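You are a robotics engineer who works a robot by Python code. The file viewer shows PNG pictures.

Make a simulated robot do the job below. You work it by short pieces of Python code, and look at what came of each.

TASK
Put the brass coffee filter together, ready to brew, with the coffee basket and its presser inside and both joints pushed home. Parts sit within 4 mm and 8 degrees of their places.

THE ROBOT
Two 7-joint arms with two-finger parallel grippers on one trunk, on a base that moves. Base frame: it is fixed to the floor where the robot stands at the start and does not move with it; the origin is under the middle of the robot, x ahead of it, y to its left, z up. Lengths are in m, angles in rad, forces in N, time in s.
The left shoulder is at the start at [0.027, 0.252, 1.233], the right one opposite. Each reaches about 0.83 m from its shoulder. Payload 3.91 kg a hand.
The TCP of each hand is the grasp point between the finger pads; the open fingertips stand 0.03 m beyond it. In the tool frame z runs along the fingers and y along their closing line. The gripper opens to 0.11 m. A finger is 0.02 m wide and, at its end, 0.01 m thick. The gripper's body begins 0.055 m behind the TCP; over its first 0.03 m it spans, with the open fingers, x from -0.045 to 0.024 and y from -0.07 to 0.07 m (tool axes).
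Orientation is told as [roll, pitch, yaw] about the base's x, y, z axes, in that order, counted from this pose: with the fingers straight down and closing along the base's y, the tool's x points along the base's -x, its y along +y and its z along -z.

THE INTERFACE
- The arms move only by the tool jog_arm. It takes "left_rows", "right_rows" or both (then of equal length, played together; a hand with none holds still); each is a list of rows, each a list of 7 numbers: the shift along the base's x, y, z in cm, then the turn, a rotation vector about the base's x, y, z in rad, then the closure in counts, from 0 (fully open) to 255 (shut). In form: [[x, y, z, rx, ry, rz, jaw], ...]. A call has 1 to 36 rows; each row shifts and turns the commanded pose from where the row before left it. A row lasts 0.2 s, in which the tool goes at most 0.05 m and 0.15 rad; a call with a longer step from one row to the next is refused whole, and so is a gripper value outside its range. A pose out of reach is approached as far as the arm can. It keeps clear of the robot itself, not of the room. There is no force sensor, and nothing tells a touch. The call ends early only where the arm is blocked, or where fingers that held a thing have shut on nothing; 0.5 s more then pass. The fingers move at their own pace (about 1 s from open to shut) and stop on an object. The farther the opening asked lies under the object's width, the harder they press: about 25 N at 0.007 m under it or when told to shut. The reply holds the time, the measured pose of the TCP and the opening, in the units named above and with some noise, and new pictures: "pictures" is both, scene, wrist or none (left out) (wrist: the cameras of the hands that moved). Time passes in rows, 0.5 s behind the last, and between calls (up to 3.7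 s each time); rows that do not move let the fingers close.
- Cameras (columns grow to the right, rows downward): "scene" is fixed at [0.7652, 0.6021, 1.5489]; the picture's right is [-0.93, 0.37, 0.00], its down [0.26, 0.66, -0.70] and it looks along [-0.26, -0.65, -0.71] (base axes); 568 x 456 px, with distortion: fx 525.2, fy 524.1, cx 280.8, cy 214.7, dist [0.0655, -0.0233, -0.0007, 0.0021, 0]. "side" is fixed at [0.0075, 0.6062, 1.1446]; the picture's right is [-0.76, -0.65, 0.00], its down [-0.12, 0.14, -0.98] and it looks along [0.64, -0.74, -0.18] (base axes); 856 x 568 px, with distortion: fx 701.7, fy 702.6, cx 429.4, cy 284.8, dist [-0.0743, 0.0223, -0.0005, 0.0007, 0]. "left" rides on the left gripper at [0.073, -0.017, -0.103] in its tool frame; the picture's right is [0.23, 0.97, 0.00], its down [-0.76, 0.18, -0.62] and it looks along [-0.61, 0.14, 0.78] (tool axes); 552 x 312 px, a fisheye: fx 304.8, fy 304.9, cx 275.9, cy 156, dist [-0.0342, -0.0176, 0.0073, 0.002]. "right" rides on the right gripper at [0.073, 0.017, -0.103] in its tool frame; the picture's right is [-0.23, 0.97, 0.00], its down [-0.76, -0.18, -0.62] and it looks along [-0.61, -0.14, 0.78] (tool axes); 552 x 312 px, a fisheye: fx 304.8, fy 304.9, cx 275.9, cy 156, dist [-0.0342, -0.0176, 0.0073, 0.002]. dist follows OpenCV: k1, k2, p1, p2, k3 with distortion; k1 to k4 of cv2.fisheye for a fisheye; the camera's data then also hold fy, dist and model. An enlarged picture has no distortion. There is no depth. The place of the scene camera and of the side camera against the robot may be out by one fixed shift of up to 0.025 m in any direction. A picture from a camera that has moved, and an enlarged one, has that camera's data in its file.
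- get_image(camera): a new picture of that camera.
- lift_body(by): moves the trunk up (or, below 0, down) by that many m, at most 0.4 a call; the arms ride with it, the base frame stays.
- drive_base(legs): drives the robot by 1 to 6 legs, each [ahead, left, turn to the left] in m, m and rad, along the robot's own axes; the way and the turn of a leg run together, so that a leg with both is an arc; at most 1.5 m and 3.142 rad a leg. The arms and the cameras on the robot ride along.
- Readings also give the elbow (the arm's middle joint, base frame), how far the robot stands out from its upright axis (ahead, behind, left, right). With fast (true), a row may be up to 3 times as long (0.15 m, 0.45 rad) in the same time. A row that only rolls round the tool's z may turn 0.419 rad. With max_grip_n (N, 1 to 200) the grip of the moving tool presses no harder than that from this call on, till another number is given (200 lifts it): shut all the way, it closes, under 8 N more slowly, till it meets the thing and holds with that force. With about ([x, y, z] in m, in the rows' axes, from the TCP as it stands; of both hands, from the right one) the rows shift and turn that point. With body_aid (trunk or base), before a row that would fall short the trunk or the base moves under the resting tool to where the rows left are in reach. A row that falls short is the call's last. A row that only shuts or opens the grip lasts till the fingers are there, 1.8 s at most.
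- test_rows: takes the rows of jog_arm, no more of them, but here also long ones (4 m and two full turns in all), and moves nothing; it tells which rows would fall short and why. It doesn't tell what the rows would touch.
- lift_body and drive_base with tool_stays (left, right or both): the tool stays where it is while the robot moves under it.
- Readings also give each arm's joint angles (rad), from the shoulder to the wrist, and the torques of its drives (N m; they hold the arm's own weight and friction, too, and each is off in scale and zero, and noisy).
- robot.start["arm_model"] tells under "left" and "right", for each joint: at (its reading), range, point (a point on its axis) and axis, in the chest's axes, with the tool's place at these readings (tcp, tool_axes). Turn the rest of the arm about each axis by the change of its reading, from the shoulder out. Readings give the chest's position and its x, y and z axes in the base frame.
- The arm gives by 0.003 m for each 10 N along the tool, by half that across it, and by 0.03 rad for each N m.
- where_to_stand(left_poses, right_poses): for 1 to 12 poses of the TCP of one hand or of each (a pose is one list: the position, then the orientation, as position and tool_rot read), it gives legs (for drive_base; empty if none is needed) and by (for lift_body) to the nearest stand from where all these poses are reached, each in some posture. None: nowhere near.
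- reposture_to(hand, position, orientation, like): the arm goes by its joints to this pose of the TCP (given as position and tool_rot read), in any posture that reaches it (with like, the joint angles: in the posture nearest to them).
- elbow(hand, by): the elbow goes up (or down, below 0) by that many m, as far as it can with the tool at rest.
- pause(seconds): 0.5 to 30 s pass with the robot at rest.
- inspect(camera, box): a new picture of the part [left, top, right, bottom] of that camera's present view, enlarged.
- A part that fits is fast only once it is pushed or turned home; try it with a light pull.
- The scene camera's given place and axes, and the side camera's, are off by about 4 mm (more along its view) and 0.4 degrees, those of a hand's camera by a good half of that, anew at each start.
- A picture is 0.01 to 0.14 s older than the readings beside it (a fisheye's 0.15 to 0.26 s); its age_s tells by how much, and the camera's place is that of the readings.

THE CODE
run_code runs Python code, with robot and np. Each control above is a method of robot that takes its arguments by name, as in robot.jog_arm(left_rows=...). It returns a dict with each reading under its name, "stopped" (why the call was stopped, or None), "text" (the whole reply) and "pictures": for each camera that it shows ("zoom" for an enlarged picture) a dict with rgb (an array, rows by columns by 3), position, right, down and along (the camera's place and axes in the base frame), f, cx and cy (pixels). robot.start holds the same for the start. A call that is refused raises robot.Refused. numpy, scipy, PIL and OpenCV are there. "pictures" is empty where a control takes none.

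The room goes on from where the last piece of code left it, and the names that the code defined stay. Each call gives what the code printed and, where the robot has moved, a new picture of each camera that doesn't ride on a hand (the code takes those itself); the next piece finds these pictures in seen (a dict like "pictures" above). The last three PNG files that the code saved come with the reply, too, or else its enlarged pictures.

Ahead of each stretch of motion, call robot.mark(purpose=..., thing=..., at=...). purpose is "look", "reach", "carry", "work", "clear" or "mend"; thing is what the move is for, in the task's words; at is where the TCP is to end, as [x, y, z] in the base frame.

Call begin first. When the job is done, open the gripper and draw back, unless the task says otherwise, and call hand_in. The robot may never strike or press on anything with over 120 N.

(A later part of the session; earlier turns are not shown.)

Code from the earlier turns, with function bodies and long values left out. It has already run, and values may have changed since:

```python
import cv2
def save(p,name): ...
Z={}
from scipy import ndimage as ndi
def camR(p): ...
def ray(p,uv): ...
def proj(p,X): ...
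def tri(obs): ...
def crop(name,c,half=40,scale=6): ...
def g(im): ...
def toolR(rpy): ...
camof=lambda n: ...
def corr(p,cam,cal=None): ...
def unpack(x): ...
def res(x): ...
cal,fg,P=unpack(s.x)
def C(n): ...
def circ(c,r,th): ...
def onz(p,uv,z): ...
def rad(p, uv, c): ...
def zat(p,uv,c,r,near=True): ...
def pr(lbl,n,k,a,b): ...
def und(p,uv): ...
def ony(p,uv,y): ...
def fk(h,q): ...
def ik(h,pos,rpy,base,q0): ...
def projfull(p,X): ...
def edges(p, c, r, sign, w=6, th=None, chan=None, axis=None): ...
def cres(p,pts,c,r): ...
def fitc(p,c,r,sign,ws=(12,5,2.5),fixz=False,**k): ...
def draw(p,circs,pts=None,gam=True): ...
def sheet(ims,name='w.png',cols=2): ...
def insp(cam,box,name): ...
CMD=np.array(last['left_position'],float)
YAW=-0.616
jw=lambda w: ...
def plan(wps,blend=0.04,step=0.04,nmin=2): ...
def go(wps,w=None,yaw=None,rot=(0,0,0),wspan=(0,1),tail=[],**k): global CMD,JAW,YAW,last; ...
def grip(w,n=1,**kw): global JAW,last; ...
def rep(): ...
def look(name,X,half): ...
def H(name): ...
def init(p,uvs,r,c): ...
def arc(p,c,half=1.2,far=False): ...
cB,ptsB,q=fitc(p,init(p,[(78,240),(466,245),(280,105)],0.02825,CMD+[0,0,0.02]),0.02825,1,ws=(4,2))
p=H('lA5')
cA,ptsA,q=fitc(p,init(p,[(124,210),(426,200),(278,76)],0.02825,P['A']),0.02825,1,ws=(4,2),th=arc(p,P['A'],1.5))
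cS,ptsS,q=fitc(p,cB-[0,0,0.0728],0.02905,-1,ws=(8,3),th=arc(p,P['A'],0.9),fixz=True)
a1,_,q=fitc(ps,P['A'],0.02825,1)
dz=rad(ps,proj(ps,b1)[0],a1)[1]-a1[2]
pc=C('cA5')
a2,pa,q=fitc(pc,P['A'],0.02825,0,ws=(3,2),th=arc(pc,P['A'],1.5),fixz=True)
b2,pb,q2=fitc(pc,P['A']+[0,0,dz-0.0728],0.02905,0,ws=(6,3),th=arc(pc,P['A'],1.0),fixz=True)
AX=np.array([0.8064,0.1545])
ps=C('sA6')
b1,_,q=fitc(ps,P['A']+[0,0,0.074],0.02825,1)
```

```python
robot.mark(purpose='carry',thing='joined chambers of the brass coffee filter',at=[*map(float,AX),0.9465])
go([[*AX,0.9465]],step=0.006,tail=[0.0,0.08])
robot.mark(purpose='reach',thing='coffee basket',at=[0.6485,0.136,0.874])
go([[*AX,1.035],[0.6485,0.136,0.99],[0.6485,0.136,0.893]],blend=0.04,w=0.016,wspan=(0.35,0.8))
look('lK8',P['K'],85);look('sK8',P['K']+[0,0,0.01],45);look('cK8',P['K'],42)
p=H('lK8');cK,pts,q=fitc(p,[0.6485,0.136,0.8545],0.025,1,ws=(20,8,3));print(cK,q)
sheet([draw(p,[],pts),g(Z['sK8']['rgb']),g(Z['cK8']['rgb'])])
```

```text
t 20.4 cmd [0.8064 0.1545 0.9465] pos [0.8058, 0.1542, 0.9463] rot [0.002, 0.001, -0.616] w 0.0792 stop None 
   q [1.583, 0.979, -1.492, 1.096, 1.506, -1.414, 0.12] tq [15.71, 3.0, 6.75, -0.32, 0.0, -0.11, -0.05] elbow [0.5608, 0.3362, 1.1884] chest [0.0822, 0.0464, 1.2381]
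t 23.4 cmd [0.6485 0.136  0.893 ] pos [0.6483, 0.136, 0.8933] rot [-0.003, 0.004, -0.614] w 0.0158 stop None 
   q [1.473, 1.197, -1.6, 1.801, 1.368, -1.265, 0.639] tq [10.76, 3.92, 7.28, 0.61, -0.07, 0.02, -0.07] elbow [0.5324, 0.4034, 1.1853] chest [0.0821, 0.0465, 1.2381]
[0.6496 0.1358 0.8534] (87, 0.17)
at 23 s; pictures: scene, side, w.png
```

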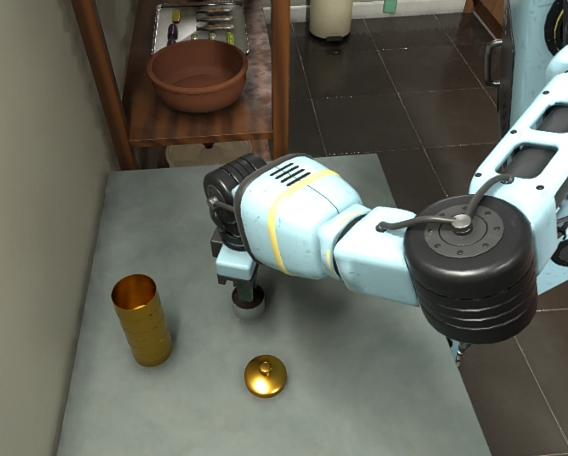

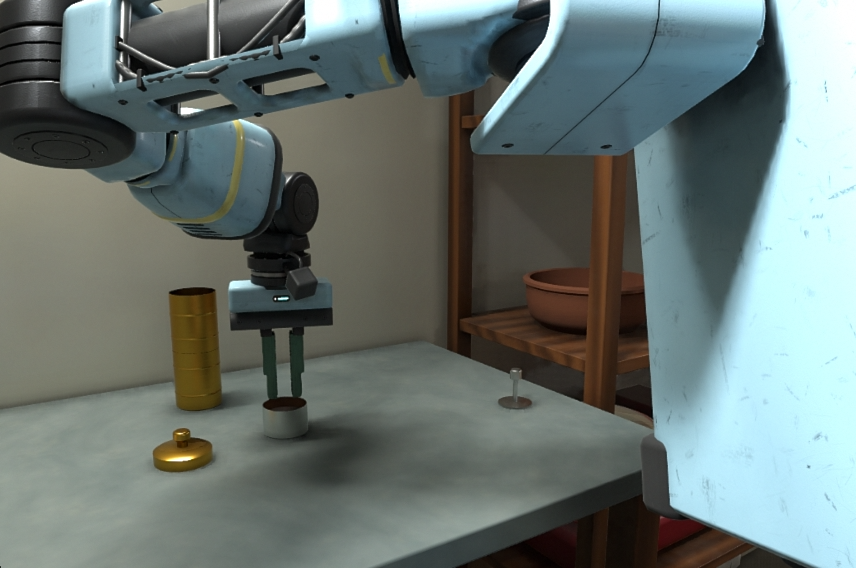

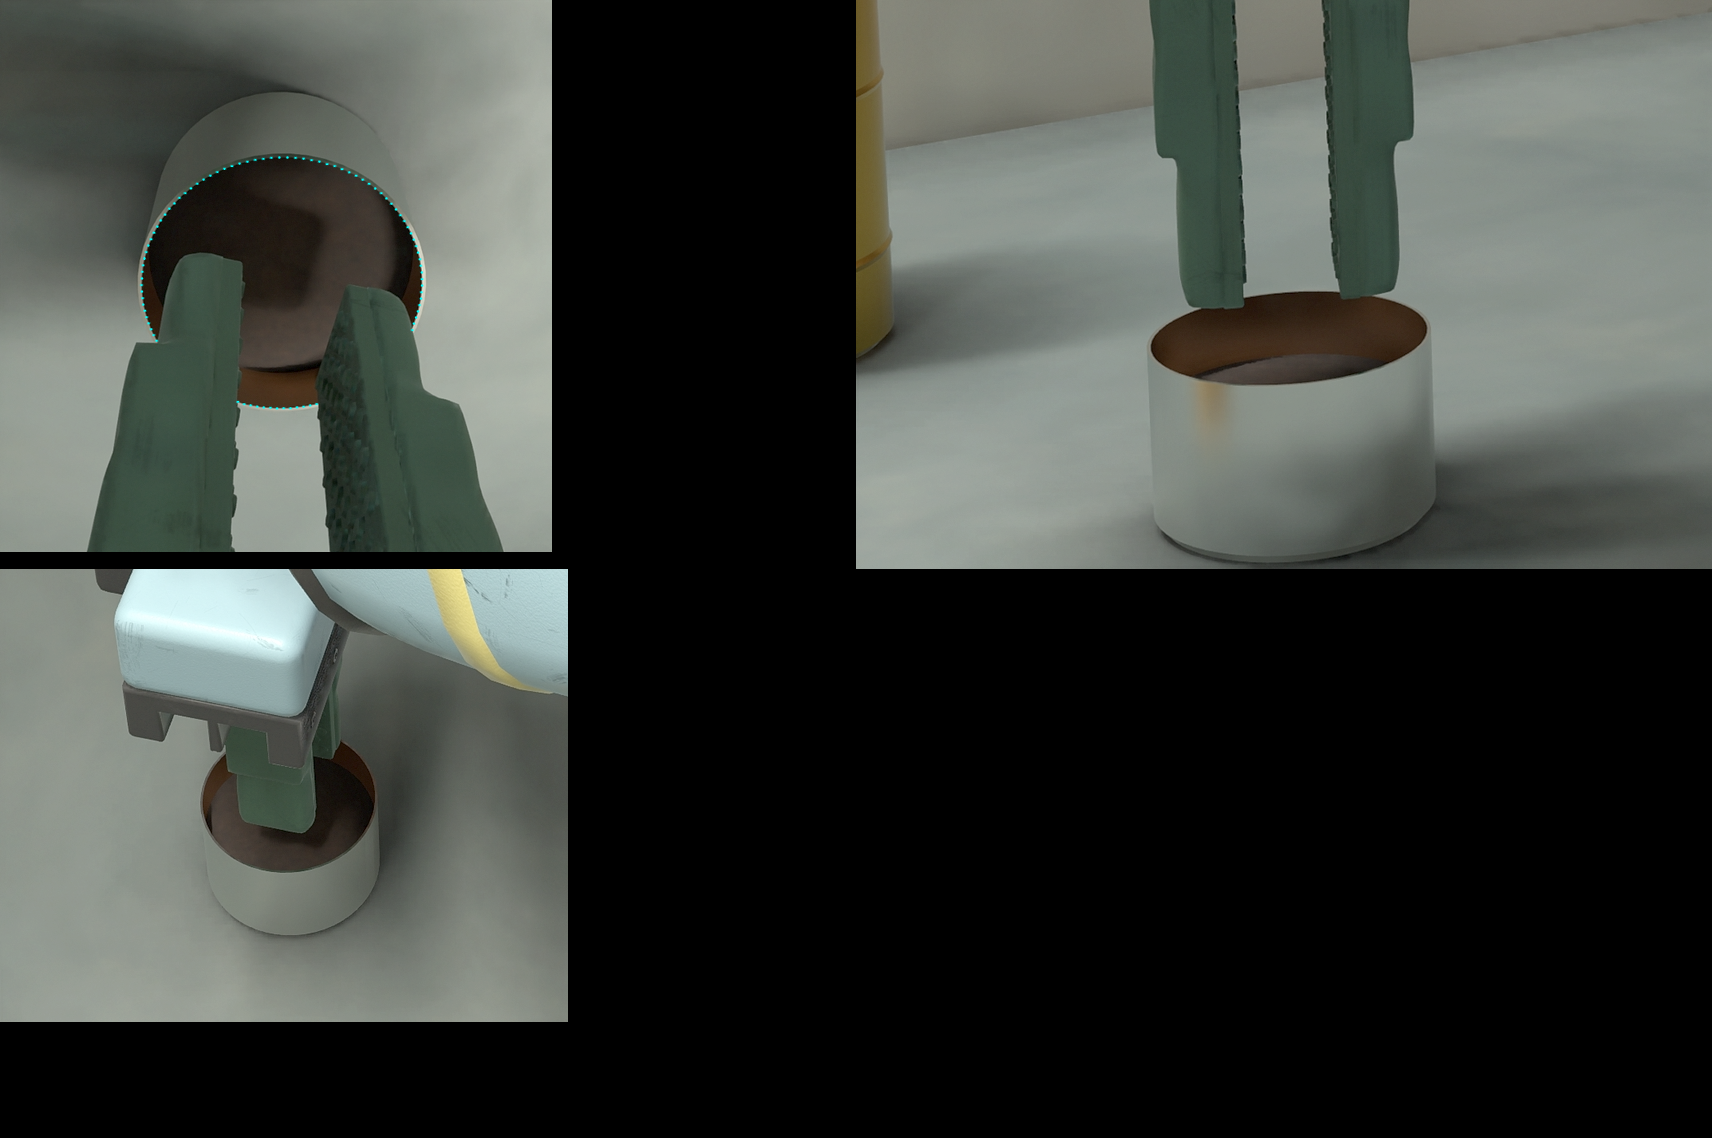

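```python
ps=C('sK8');k1,_,q=fitc(ps,P['K'],0.025,1);print(k1,q)
R=toolR([0,0,YAW]);zs=[]
for uv in [(388,308),(484,299)]:
    o,d=ray(ps,uv);o2=R.T@(o-k1);d2=R.T@d;X=o2+d2*(0.0108-o2[0])/d2[0];print(X);zs.append(-X[2])
h=np.mean(zs);print('tips above rim',h)
zt=CMD[2]-(h+0.0119)/2-0.009
robot.mark(purpose='reach',thing='coffee basket',at=[0.6492,0.1359,float(zt)])
go([[0.6492,0.1359,zt]],step=0.01,tail=[0.016,0.032,0.032])
look('lK9',P['K'],85);look('sK9',P['K']+[0,0,0.005],45)
p=H('lK9');cK9,pts,q=fitc(p,cK,0.025,1,ws=(20,8,3));print(cK9,cK9-CMD,q)
sheet([draw(p,[],pts),g(Z['sK9']['rgb'])])
```

```text
[0.6498 0.1358 0.8534] (108, 0.33)
[ 0.0108  0.0082 -0.0099]
[ 0.0108 -0.0089 -0.0103]
tips above rim 0.010072280155831614
t 29.4 cmd [0.6492 0.1359 0.873 ] pos [0.6494, 0.1357, 0.8738] rot [-0.001, 0.004, -0.614] w 0.0253 stop None 
   q [1.436, 1.175, -1.609, 1.766, 1.347, -1.223, 0.635] tq [11.3, 4.85, 7.03, 1.02, -0.03, 0.02, -0.05] elbow [0.5313, 0.397, 1.1744] chest [0.0822, 0.0464, 1.238]
[0.6486 0.1365 0.8567] [-0.0006  0.0006 -0.0163] (52, 0.46)
at 30 s; pictures: scene, side, w.png
```

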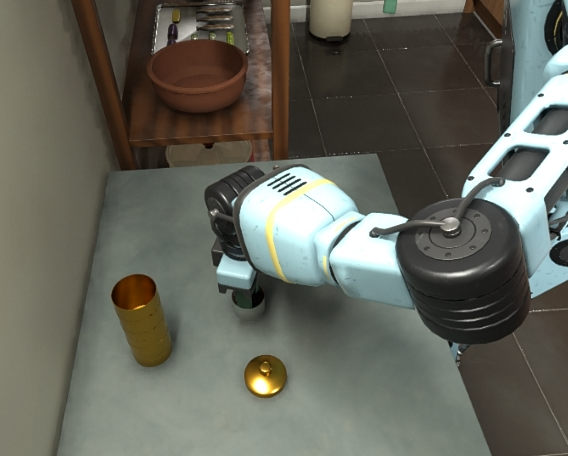

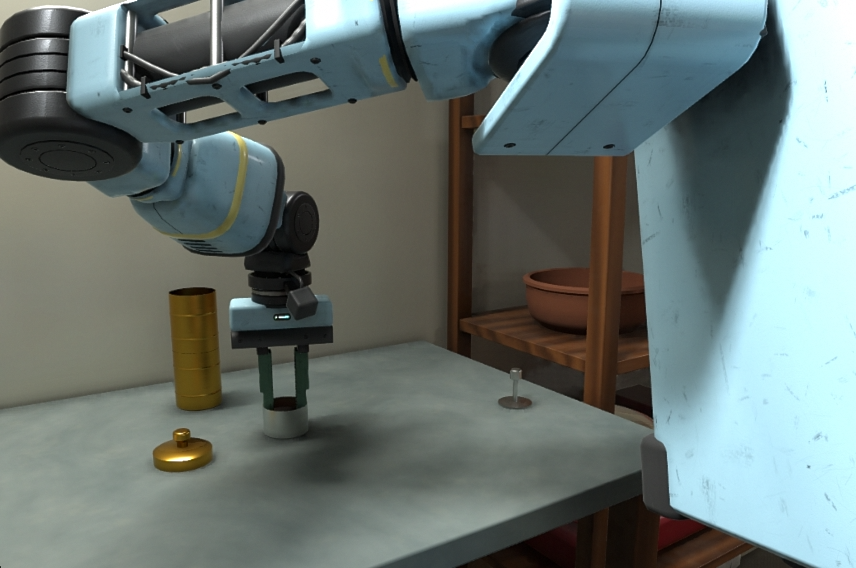

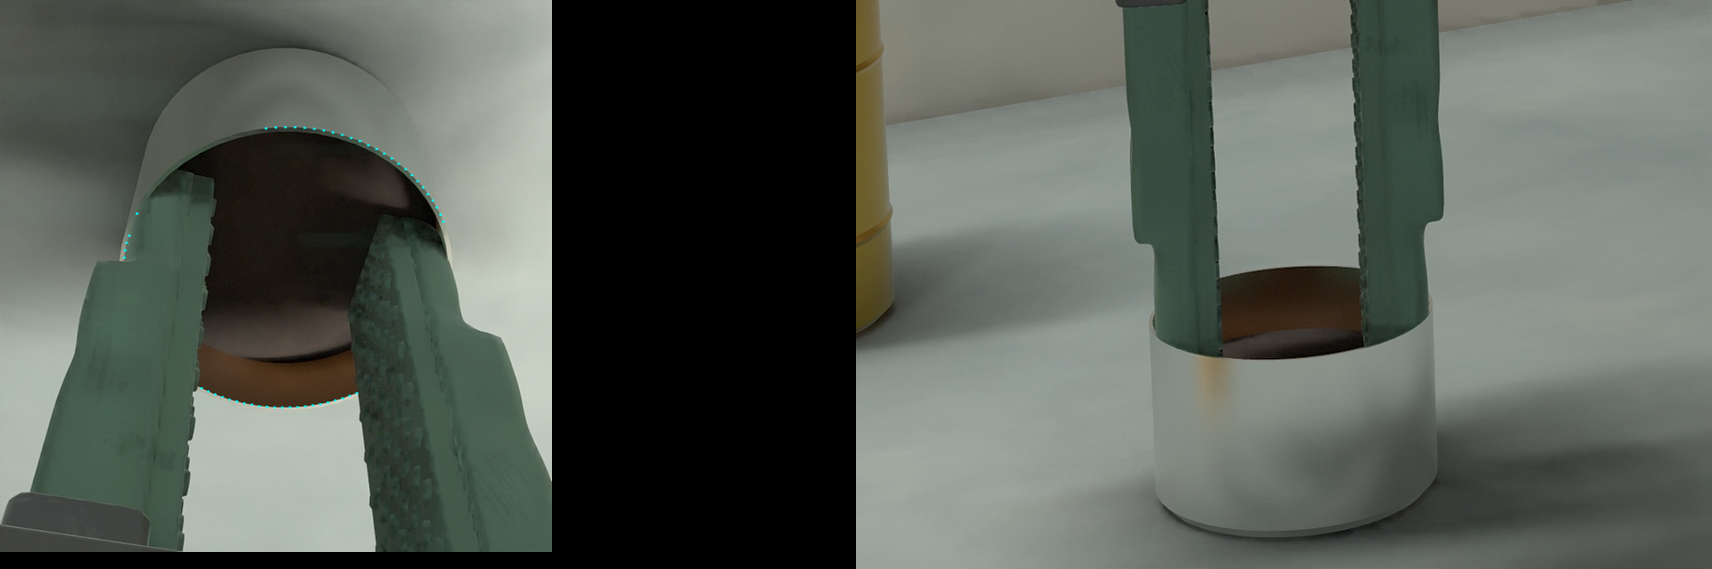

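```python
ZK=CMD[2]
robot.mark(purpose='carry',thing='coffee basket',at=[*map(float,AX),0.97])
go([[CMD[0],CMD[1],ZK+0.015]],step=0.012)
look('lK10',CMD-[0,0,0.0196],85);look('sK10',P['K']+[0,0,0.01],45)
p=H('lK10');cK9,pts,q=fitc(p,CMD-[0,0,0.019],0.025,1,ws=(5,3,2));print(cK9,cK9-CMD,q)
sheet([draw(p,[],pts),g(Z['sK10']['rgb'])])
```

```text
t 30.5 cmd [0.6492 0.1359 0.888 ] pos [0.651, 0.1371, 0.8893] rot [-0.001, 0.004, -0.614] w 0.0253 stop None 
   q [1.457, 1.19, -1.592, 1.791, 1.361, -1.26, 0.637] tq [10.97, 5.17, 7.53, 1.18, -0.02, -0.04, -0.1] elbow [0.5343, 0.4044, 1.178] chest [0.0822, 0.0464, 1.238]
[0.6482 0.1364 0.8721] [-0.001   0.0005 -0.0159] (67, 0.33)
at 31 s; pictures: scene, side, w.png
```

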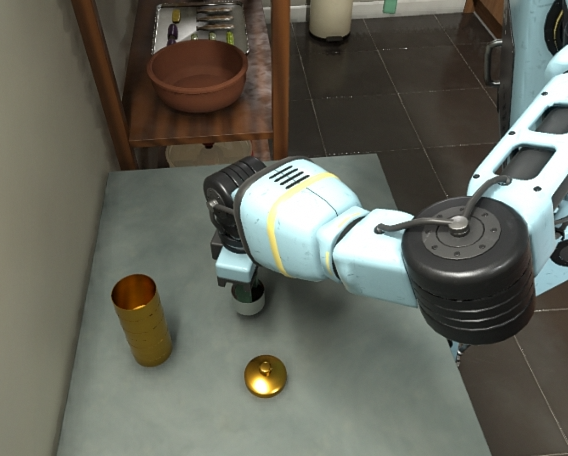

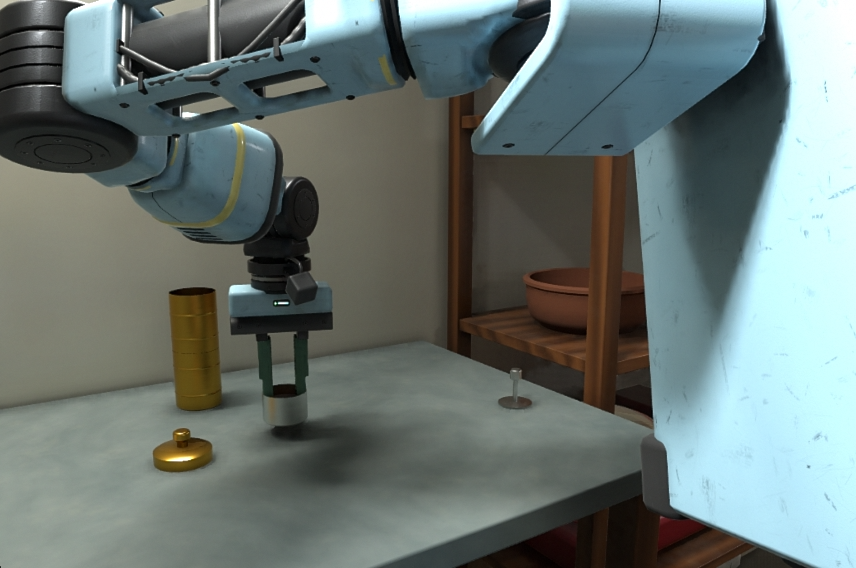

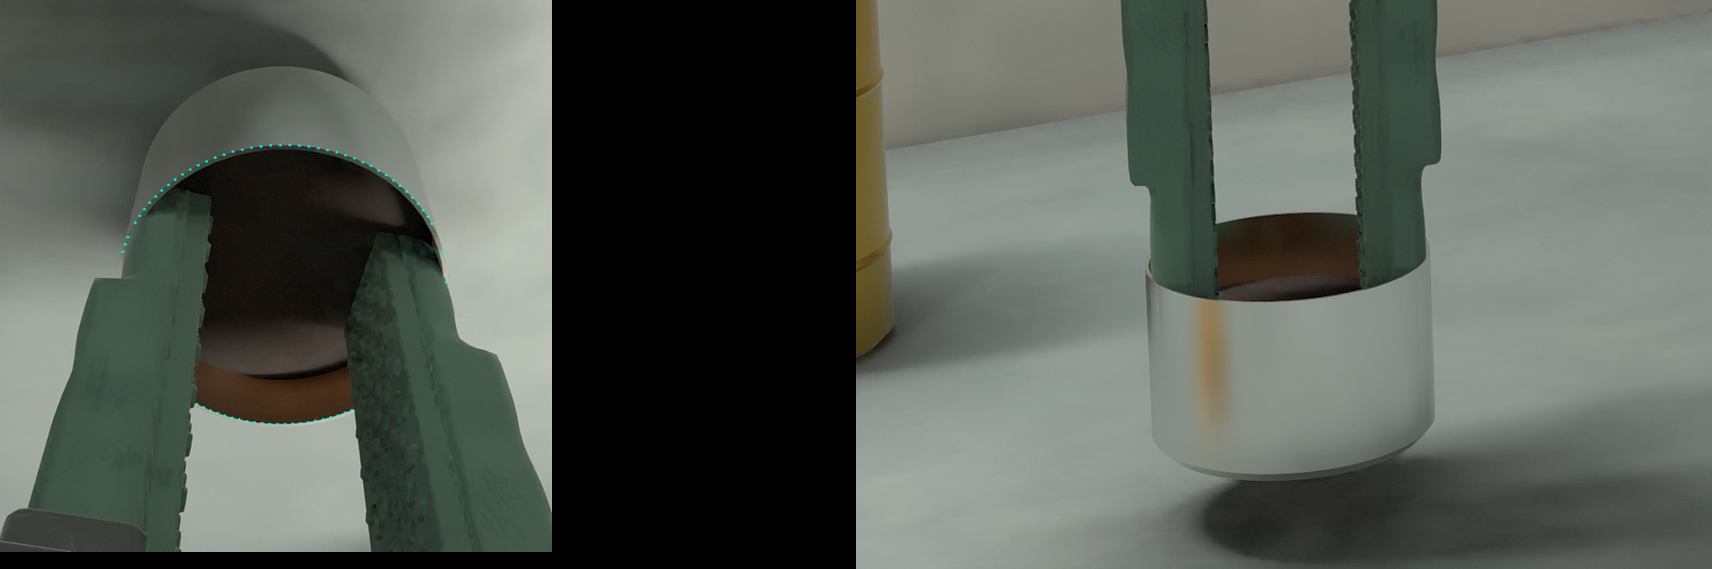

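```python
go([[0.665,0.138,1.058],[0.807,0.154,1.058],[0.807,0.154,1.030]],blend=0.07,step=0.035)
look('lK11',CMD-[0,0,0.04],85);look('sK11',CMD-[0,0,0.05],45);look('cK11',CMD-[0,0,0.06],45)
p=H('lK11');cB,pts,q=fitc(p,[0.807,0.154,0.967],0.02825,1,ws=(10,4,2),th=arc(p,P['A'],1.6));print('B',cB,q)
cK9,pts2,q=fitc(p,CMD-[0,0,0.019],0.025,1,ws=(4,2,2));print('K',cK9,cK9-CMD,q)
sheet([draw(p,[],np.vstack([pts,pts2])),g(Z['sK11']['rgb']),g(Z['cK11']['rgb'])])
```

```text
t 35.8 cmd [0.807 0.154 1.03 ] pos [0.8078, 0.1522, 1.0303] rot [-0.003, 0.004, -0.614] w 0.0253 stop None 
   q [1.737, 1.009, -1.475, 1.143, 1.524, -1.581, 0.136] tq [15.95, 2.04, 6.88, 0.35, -0.08, -0.02, 0.02] elbow [0.5647, 0.339, 1.2189] chest [0.0825, 0.0462, 1.2375]
B [0.8068 0.154  0.9725] (54, 0.31)
K [0.8064 0.1539 1.0135] [-0.0006 -0.0001 -0.0165] (60, 0.45)
at 36 s; pictures: scene, side, w.png
```

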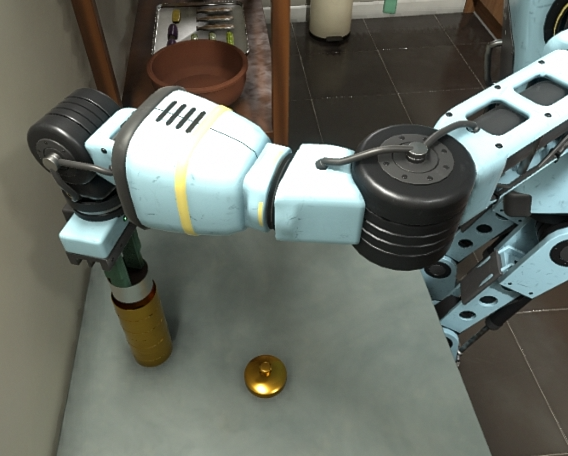

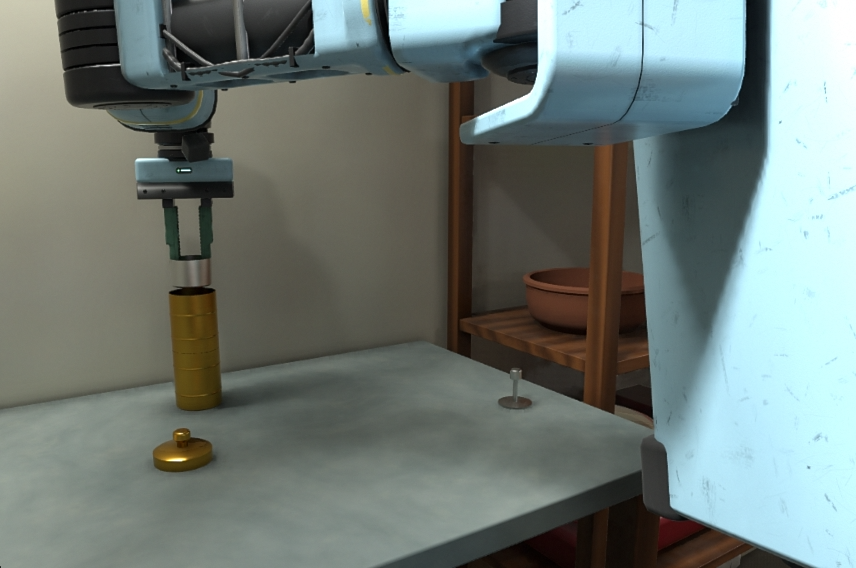

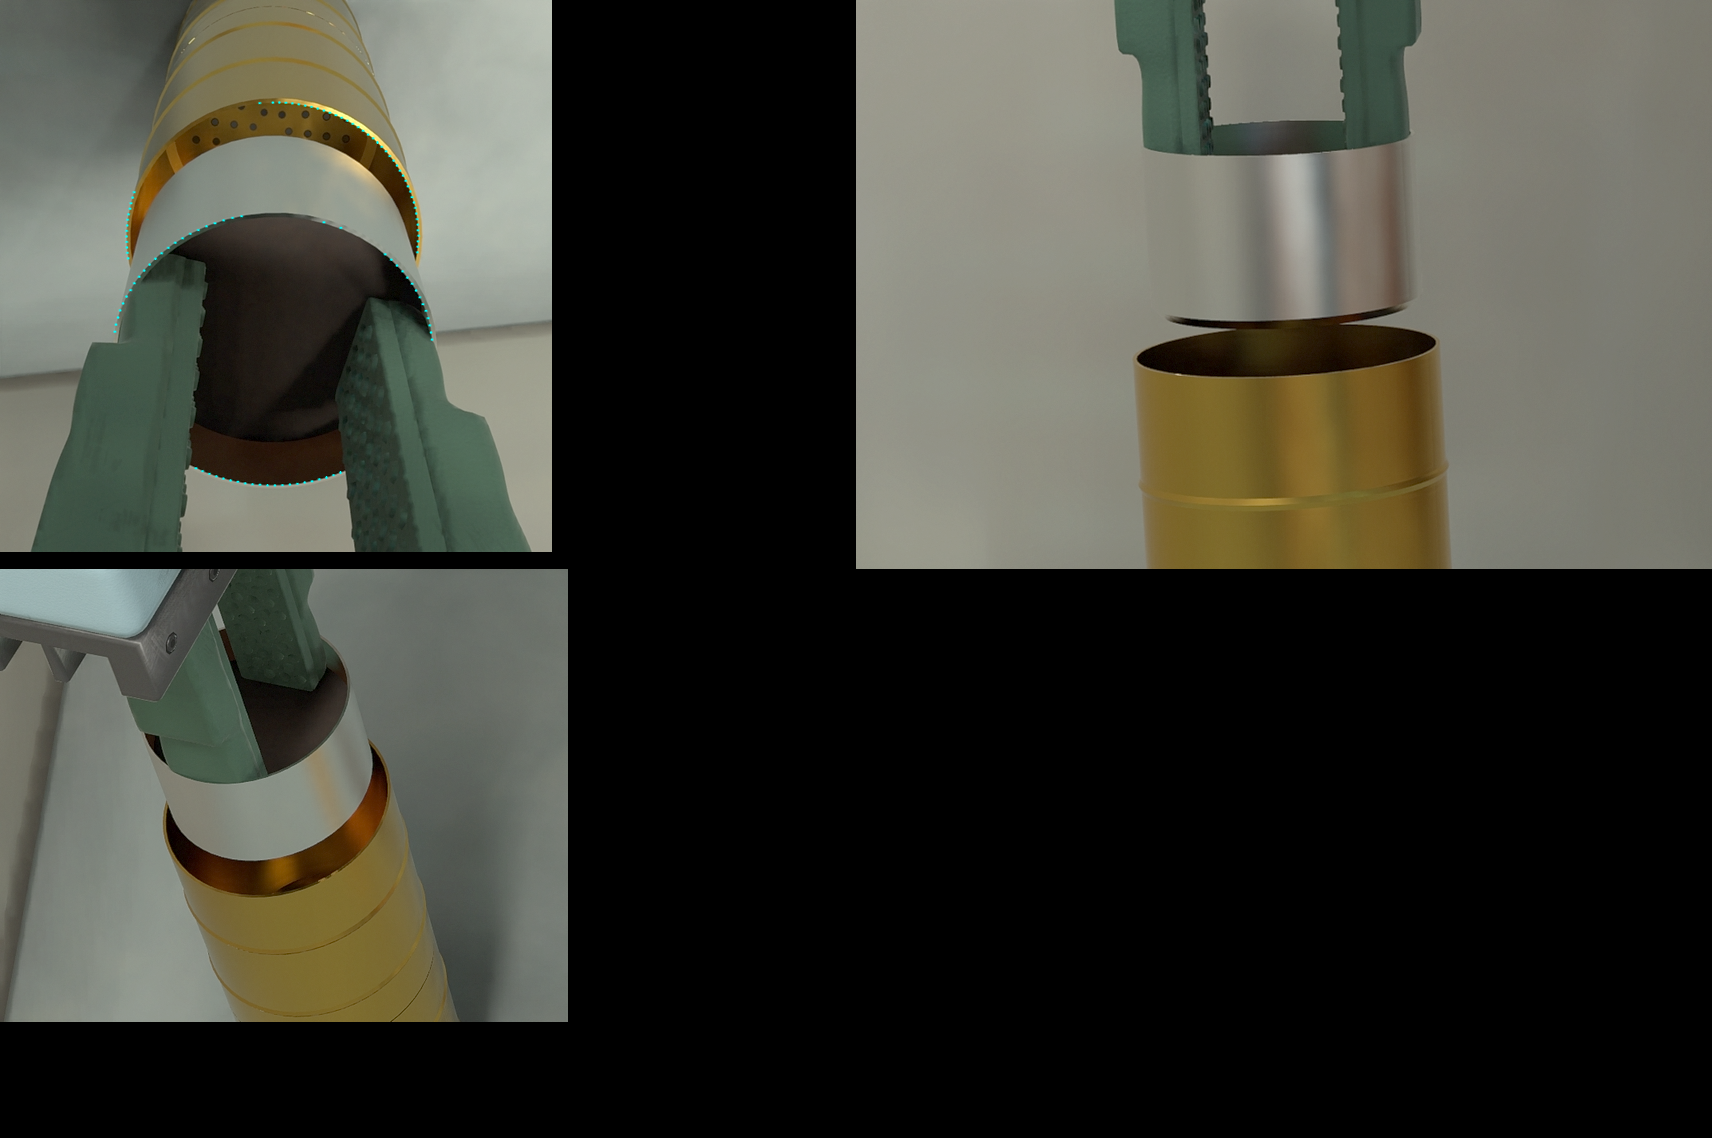

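```python
from scipy.optimize import minimize, differential_evolution
def scorer(p,circs,sig=0.8):
    im=p['rgb'].astype(float);im=255*(im/255)**0.7
    gx=ndi.gaussian_filter(im,(sig,sig,0),order=(0,1,0)).astype(np.float32);gy=ndi.gaussian_filter(im,(sig,sig,0),order=(1,0,0)).astype(np.float32)
    X=np.vstack([circ([0,0,dz],r,th) for dz,r,th in circs]);X2=np.vstack([circ([0,0,dz],r,th+0.01) for dz,r,th in circs])
    def f(c):
        a=proj(p,X+c);t=proj(p,X2+c)-a;t/=np.linalg.norm(t,axis=1)[:,None];a=a.astype(np.float32)
        u=cv2.remap(gx,a[None,:,0],a[None,:,1],cv2.INTER_LINEAR)[0];v=cv2.remap(gy,a[None,:,0],a[None,:,1],cv2.INTER_LINEAR)[0]
        return -np.mean(np.sqrt(np.linalg.norm(u*t[:,1:2]-v*t[:,0:1],axis=1)))
    return f
def fit2(ps,c,b=(0.004,0.004,0.004)):
    fs=[scorer(p,cs) for p,cs in ps];c=np.array(c,float)
    s=differential_evolution(lambda x:sum(f(c+x) for f in fs),[(-k,k) for k in b],popsize=25,tol=1e-4,seed=0,maxiter=120,polish=False);return c+s.x,round(s.fun,2)
FULL=np.linspace(0,2*np.pi,160,endpoint=False)
rimB=lambda th:[(0,0.02825,th),(0,0.02905,th)];rimK=lambda th:[(0,0.02503,th),(0,0.02565,th)]
p=H('lK11');cB,s1=fit2([(p,rimB(arc(p,P['A'],1.6)))],[0.807,0.154,0.968]);cK,s2=fit2([(p,rimK(FULL))],CMD-[0,0,0.019])
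cKb,s3=fit2([(p,[(0,0.02565,arc(p,P['A'],1.1))])],cK-[0,0,0.0327],(0.003,0.003,1e-6))
print('hand B',cB,s1,'K',cK,s2,'Kbot',cKb,s3)
ps=C('sK11');pc=C('cK11')
fB,s=fit2([(ps,rimB(FULL)),(pc,rimB(arc(pc,P['A'],1.8)))],[0.809,0.153,0.9675]);fK,s2=fit2([(ps,rimK(FULL)+[(-0.0327,0.02565,arc(ps,P['A'],1.2))]),(pc,rimK(FULL)+[(-0.0327,0.02565,arc(pc,P['A'],1.3))])],[0.809,0.153,1.011])
print('fixed B',fB,s,'K',fK,s2)
sheet([draw(p,[(cB,0.02825),(cK,0.025),(cKb,0.02565)]),draw(pc,[(fB,0.02825),(fK,0.025),(fK-[0,0,0.0327],0.02565)])])
```

```text
hand B [0.8078 0.1541 0.97  ] -6.4 K [0.8074 0.1539 1.0124] -3.96 Kbot [0.8075 0.1538 0.9797] -7.7
fixed B [0.8092 0.1532 0.9673] -11.03 K [0.8088 0.1528 1.0101] -8.43
at 36 s; pictures: w.png
```

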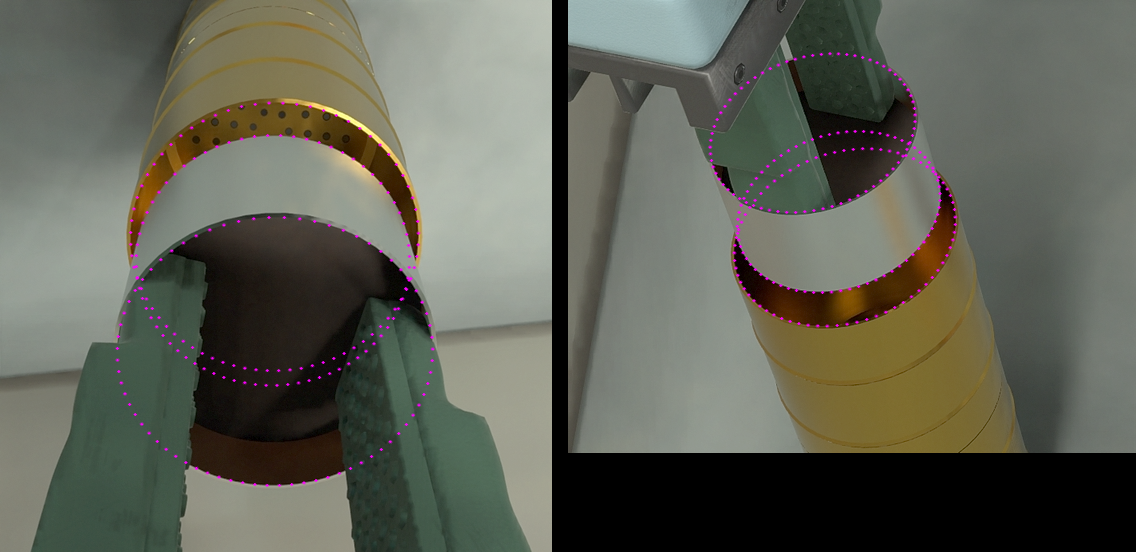

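```python
AX=np.array([0.8074,0.1543])
go([[*AX,1.025],[*AX,0.9712]],blend=0.003,step=0.012)
look('lK12',[*AX,0.96],95);look('sK12',[*AX,0.967],40)
print(fit2([(C('sK12'),rimB(FULL))],fB,(0.002,0.002,0.002)))
sheet([g(Z['lK12']['rgb']),g(Z['sK12']['rgb'])])
```

```text
t 40.0 cmd [0.8074 0.1543 0.9712] pos [0.8063, 0.1555, 0.9713] rot [-0.001, 0.004, -0.614] w 0.0253 stop None 
   q [1.623, 0.993, -1.475, 1.114, 1.508, -1.47, 0.122] tq [15.23, 3.22, 6.38, 0.42, -0.07, 0.04, -0.02] elbow [0.5611, 0.3374, 1.1964] chest [0.0826, 0.0462, 1.2375]
(array([0.8102, 0.1529, 0.967 ]), np.float64(-4.4))
at 40 s; pictures: scene, side, w.png
```

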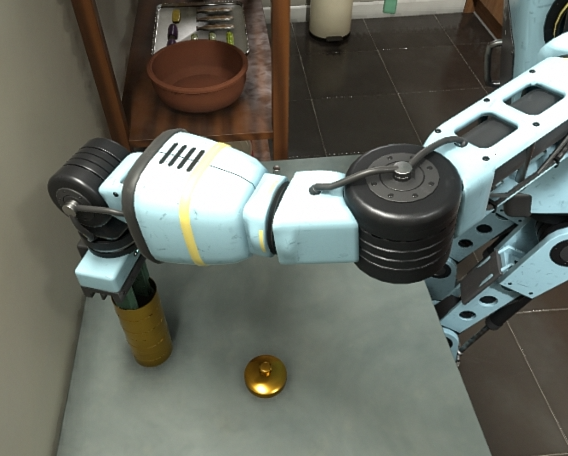

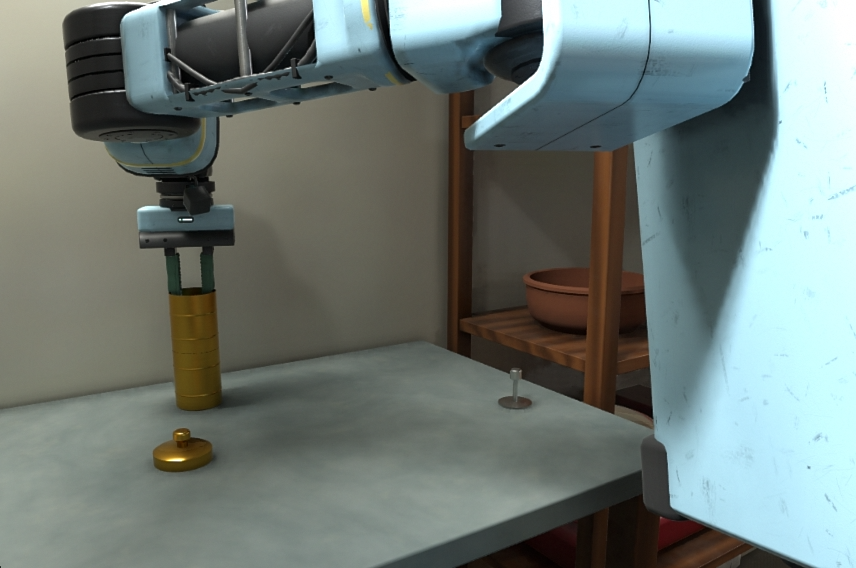

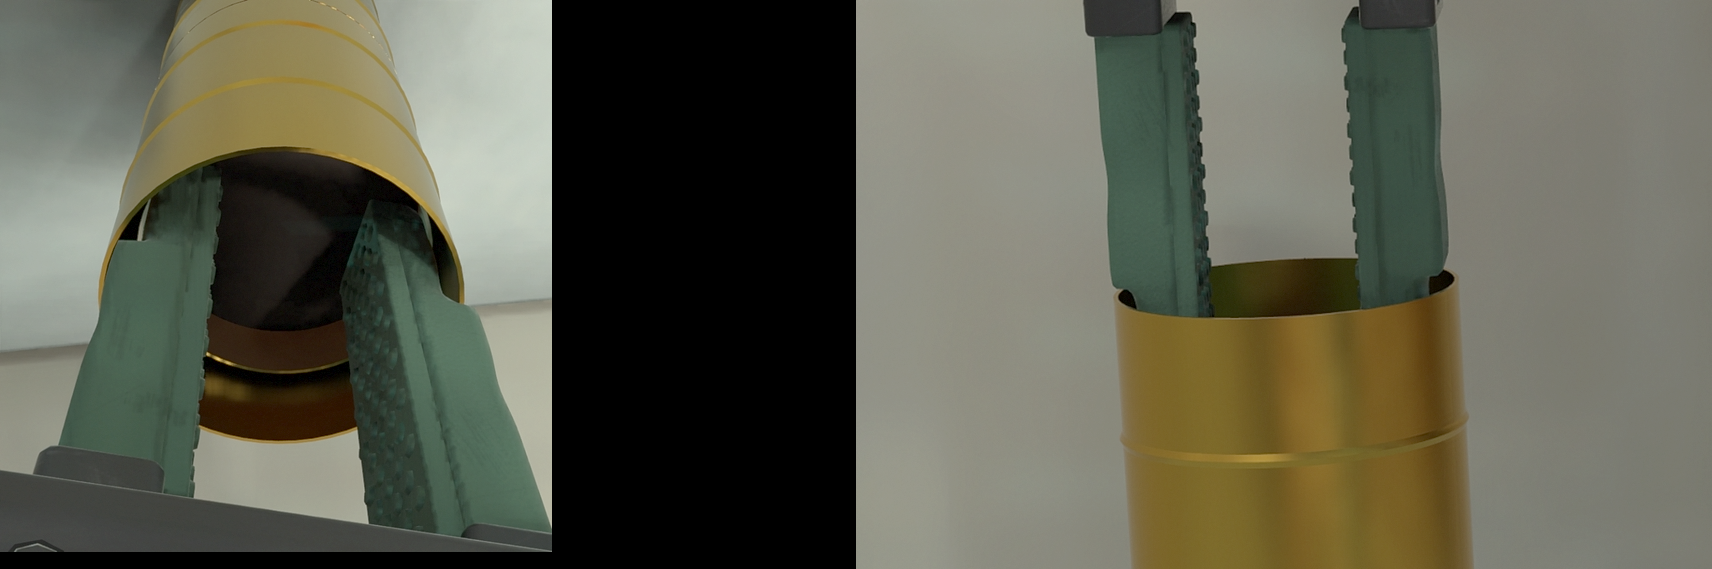

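```python
robot.mark(purpose='clear',thing='coffee basket',at=[*map(float,AX),1.025])
grip(0.021,n=2)
go([[*AX,1.025]],step=0.025)
look('lK13',[*AX,0.955],70);look('cK13',[*AX,0.955],42);look('sP13',P['Pd']+[0,0,0.02],40)
p=H('lK13');cB,s1=fit2([(p,rimB(FULL))],[0.8075,0.154,0.969]);cK,s2=fit2([(p,rimK(arc(p,P['A'],1.8,far=True)))],cB-[0,0,0.037],(0.004,0.004,0.012));print(cB,s1,cK,s2,cK-cB)
sheet([g(p['rgb']),draw(p,[(cB,0.02825),(cK,0.025)]),g(Z['cK13']['rgb']),draw(C('sP13'),[(P['Pd'],0.022)])])
```

```text
t 41.0 cmd [0.8074 0.1543 0.9712] pos [0.8061, 0.1556, 0.9713] rot [-0.001, 0.004, -0.614] w 0.0193 stop None 
   q [1.623, 0.993, -1.475, 1.114, 1.508, -1.47, 0.122] tq [15.2, 2.45, 6.63, 0.05, 0.01, -0.06, -0.05] elbow [0.5611, 0.3374, 1.1964] chest [0.0825, 0.0462, 1.2375]
t 42.2 cmd [0.8074 0.1543 1.025 ] pos [0.8084, 0.1546, 1.0249] rot [-0.001, 0.004, -0.614] w 0.0193 stop None 
   q [1.735, 1.009, -1.487, 1.14, 1.529, -1.569, 0.133] tq [15.03, 1.07, 6.69, -0.15, 0.01, -0.14, -0.08] elbow [0.5645, 0.3427, 1.2182] chest [0.0826, 0.0463, 1.2369]
[0.8072 0.1534 0.9721] -5.55 [0.8069 0.153  0.9339] -6.13 [-0.0003 -0.0004 -0.0383]
at 42 s; pictures: scene, side, w.png
```

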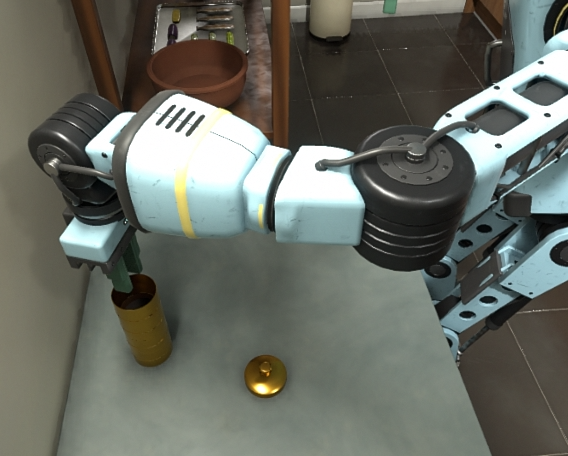

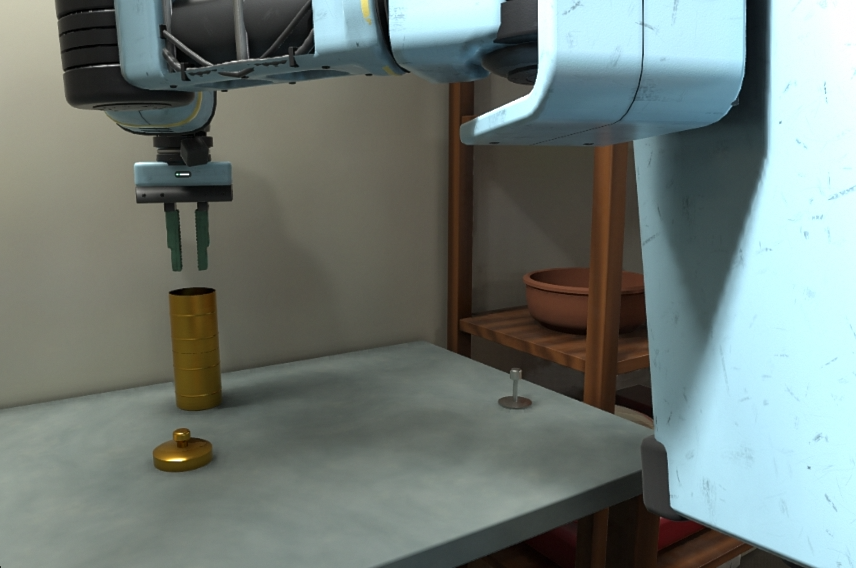

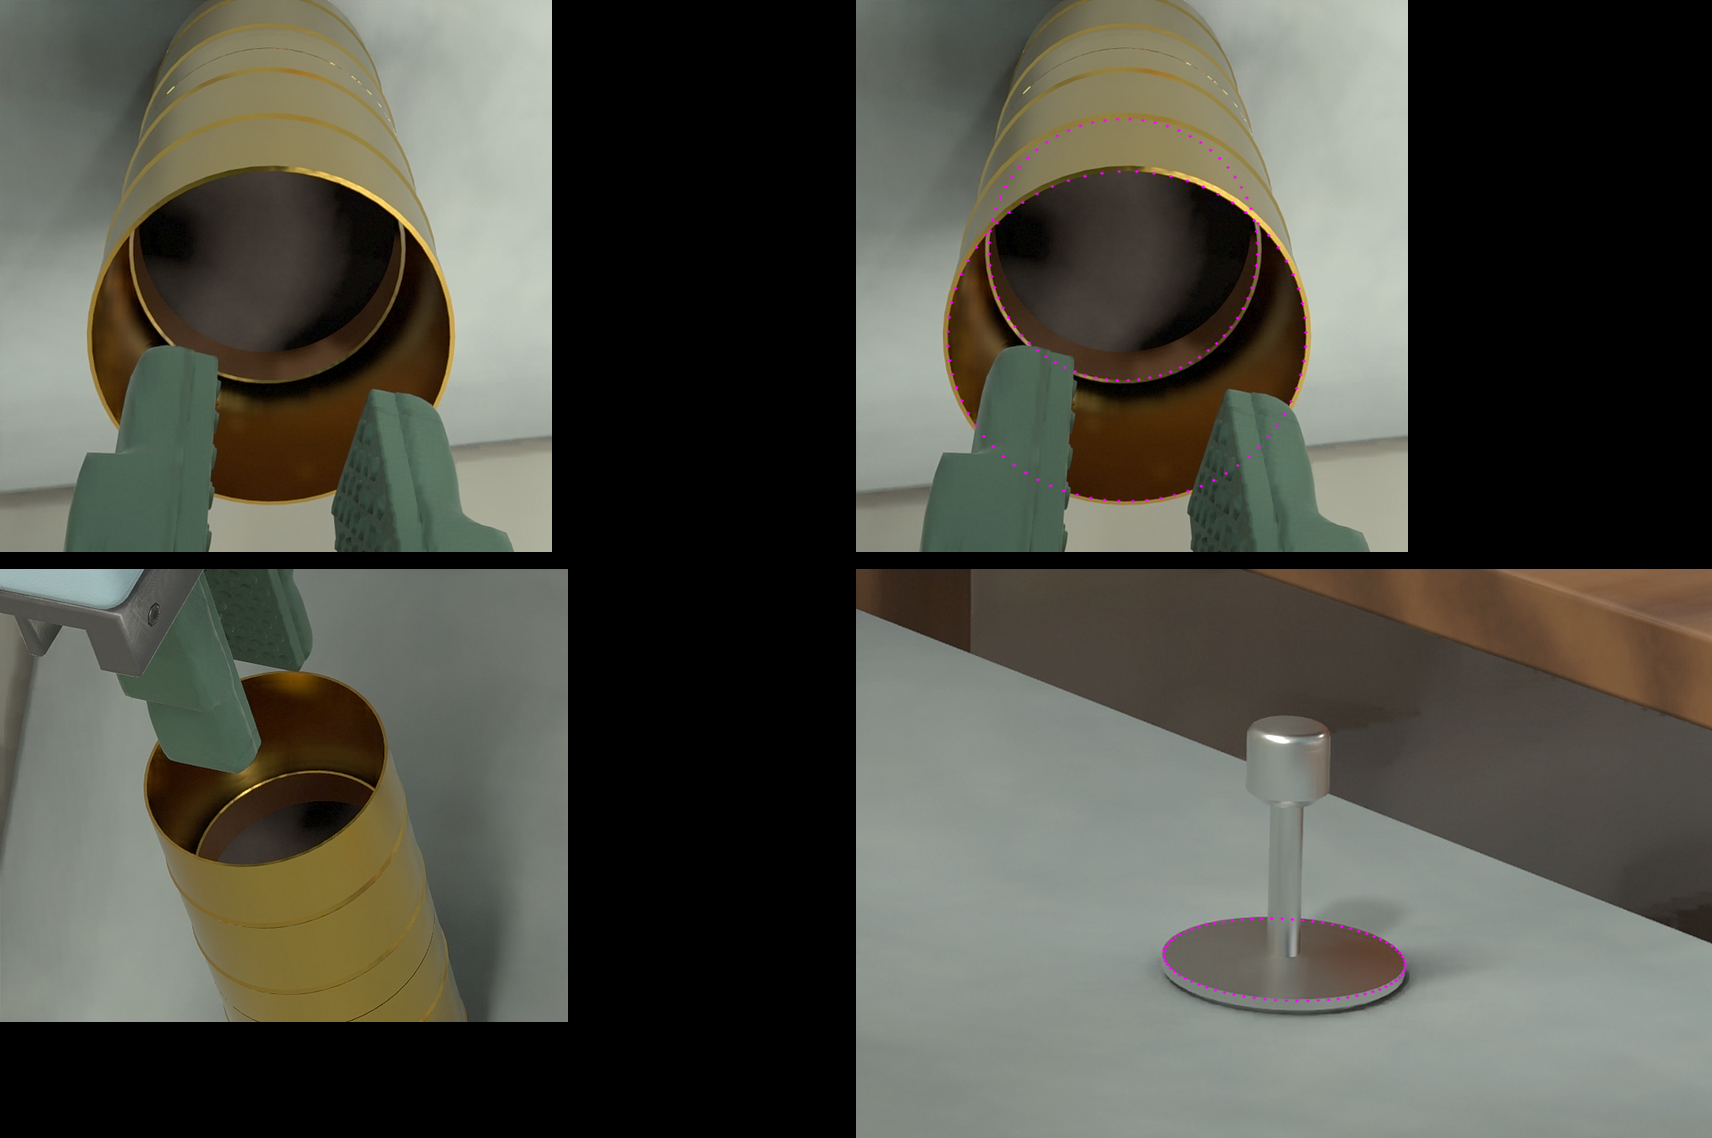

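```python
dK=cK-cB
robot.mark(purpose='reach',thing='presser',at=[0.5005,-0.1183,0.877])
go([[0.72,0.08,1.025],[0.5005,-0.1183,0.98],[0.5005,-0.1183,0.907]],blend=0.06,w=0.04,wspan=(0.1,0.6),tail=[0.04])
look('lP14',P['P']-[0,0,0.02],75);look('sP14',P['P'],50)
p=H('lP14');cP,s=fit2([(p,[(0,0.0221,FULL)])],[0.5005,-0.1183,0.824]);print(cP,s)
sheet([draw(p,[(cP,0.0221),(cP+[0,0,0.043],0.0075)]),g(Z['sP14']['rgb'])])
```

```text
t 46.2 cmd [ 0.5005 -0.1183  0.907 ] pos [0.5019, -0.1175, 0.9066] rot [0.001, 0.0, -0.612] w 0.0396 stop None 
   q [1.525, 0.501, -1.606, 1.721, 1.293, -1.443, 1.248] tq [15.8, 0.89, 7.31, 1.37, -0.01, 0.01, -0.08] elbow [0.5609, 0.183, 1.1471] chest [0.0813, 0.046, 1.2376]
[ 0.5016 -0.1182  0.8236] -4.84
at 46 s; pictures: scene, side, w.png
```

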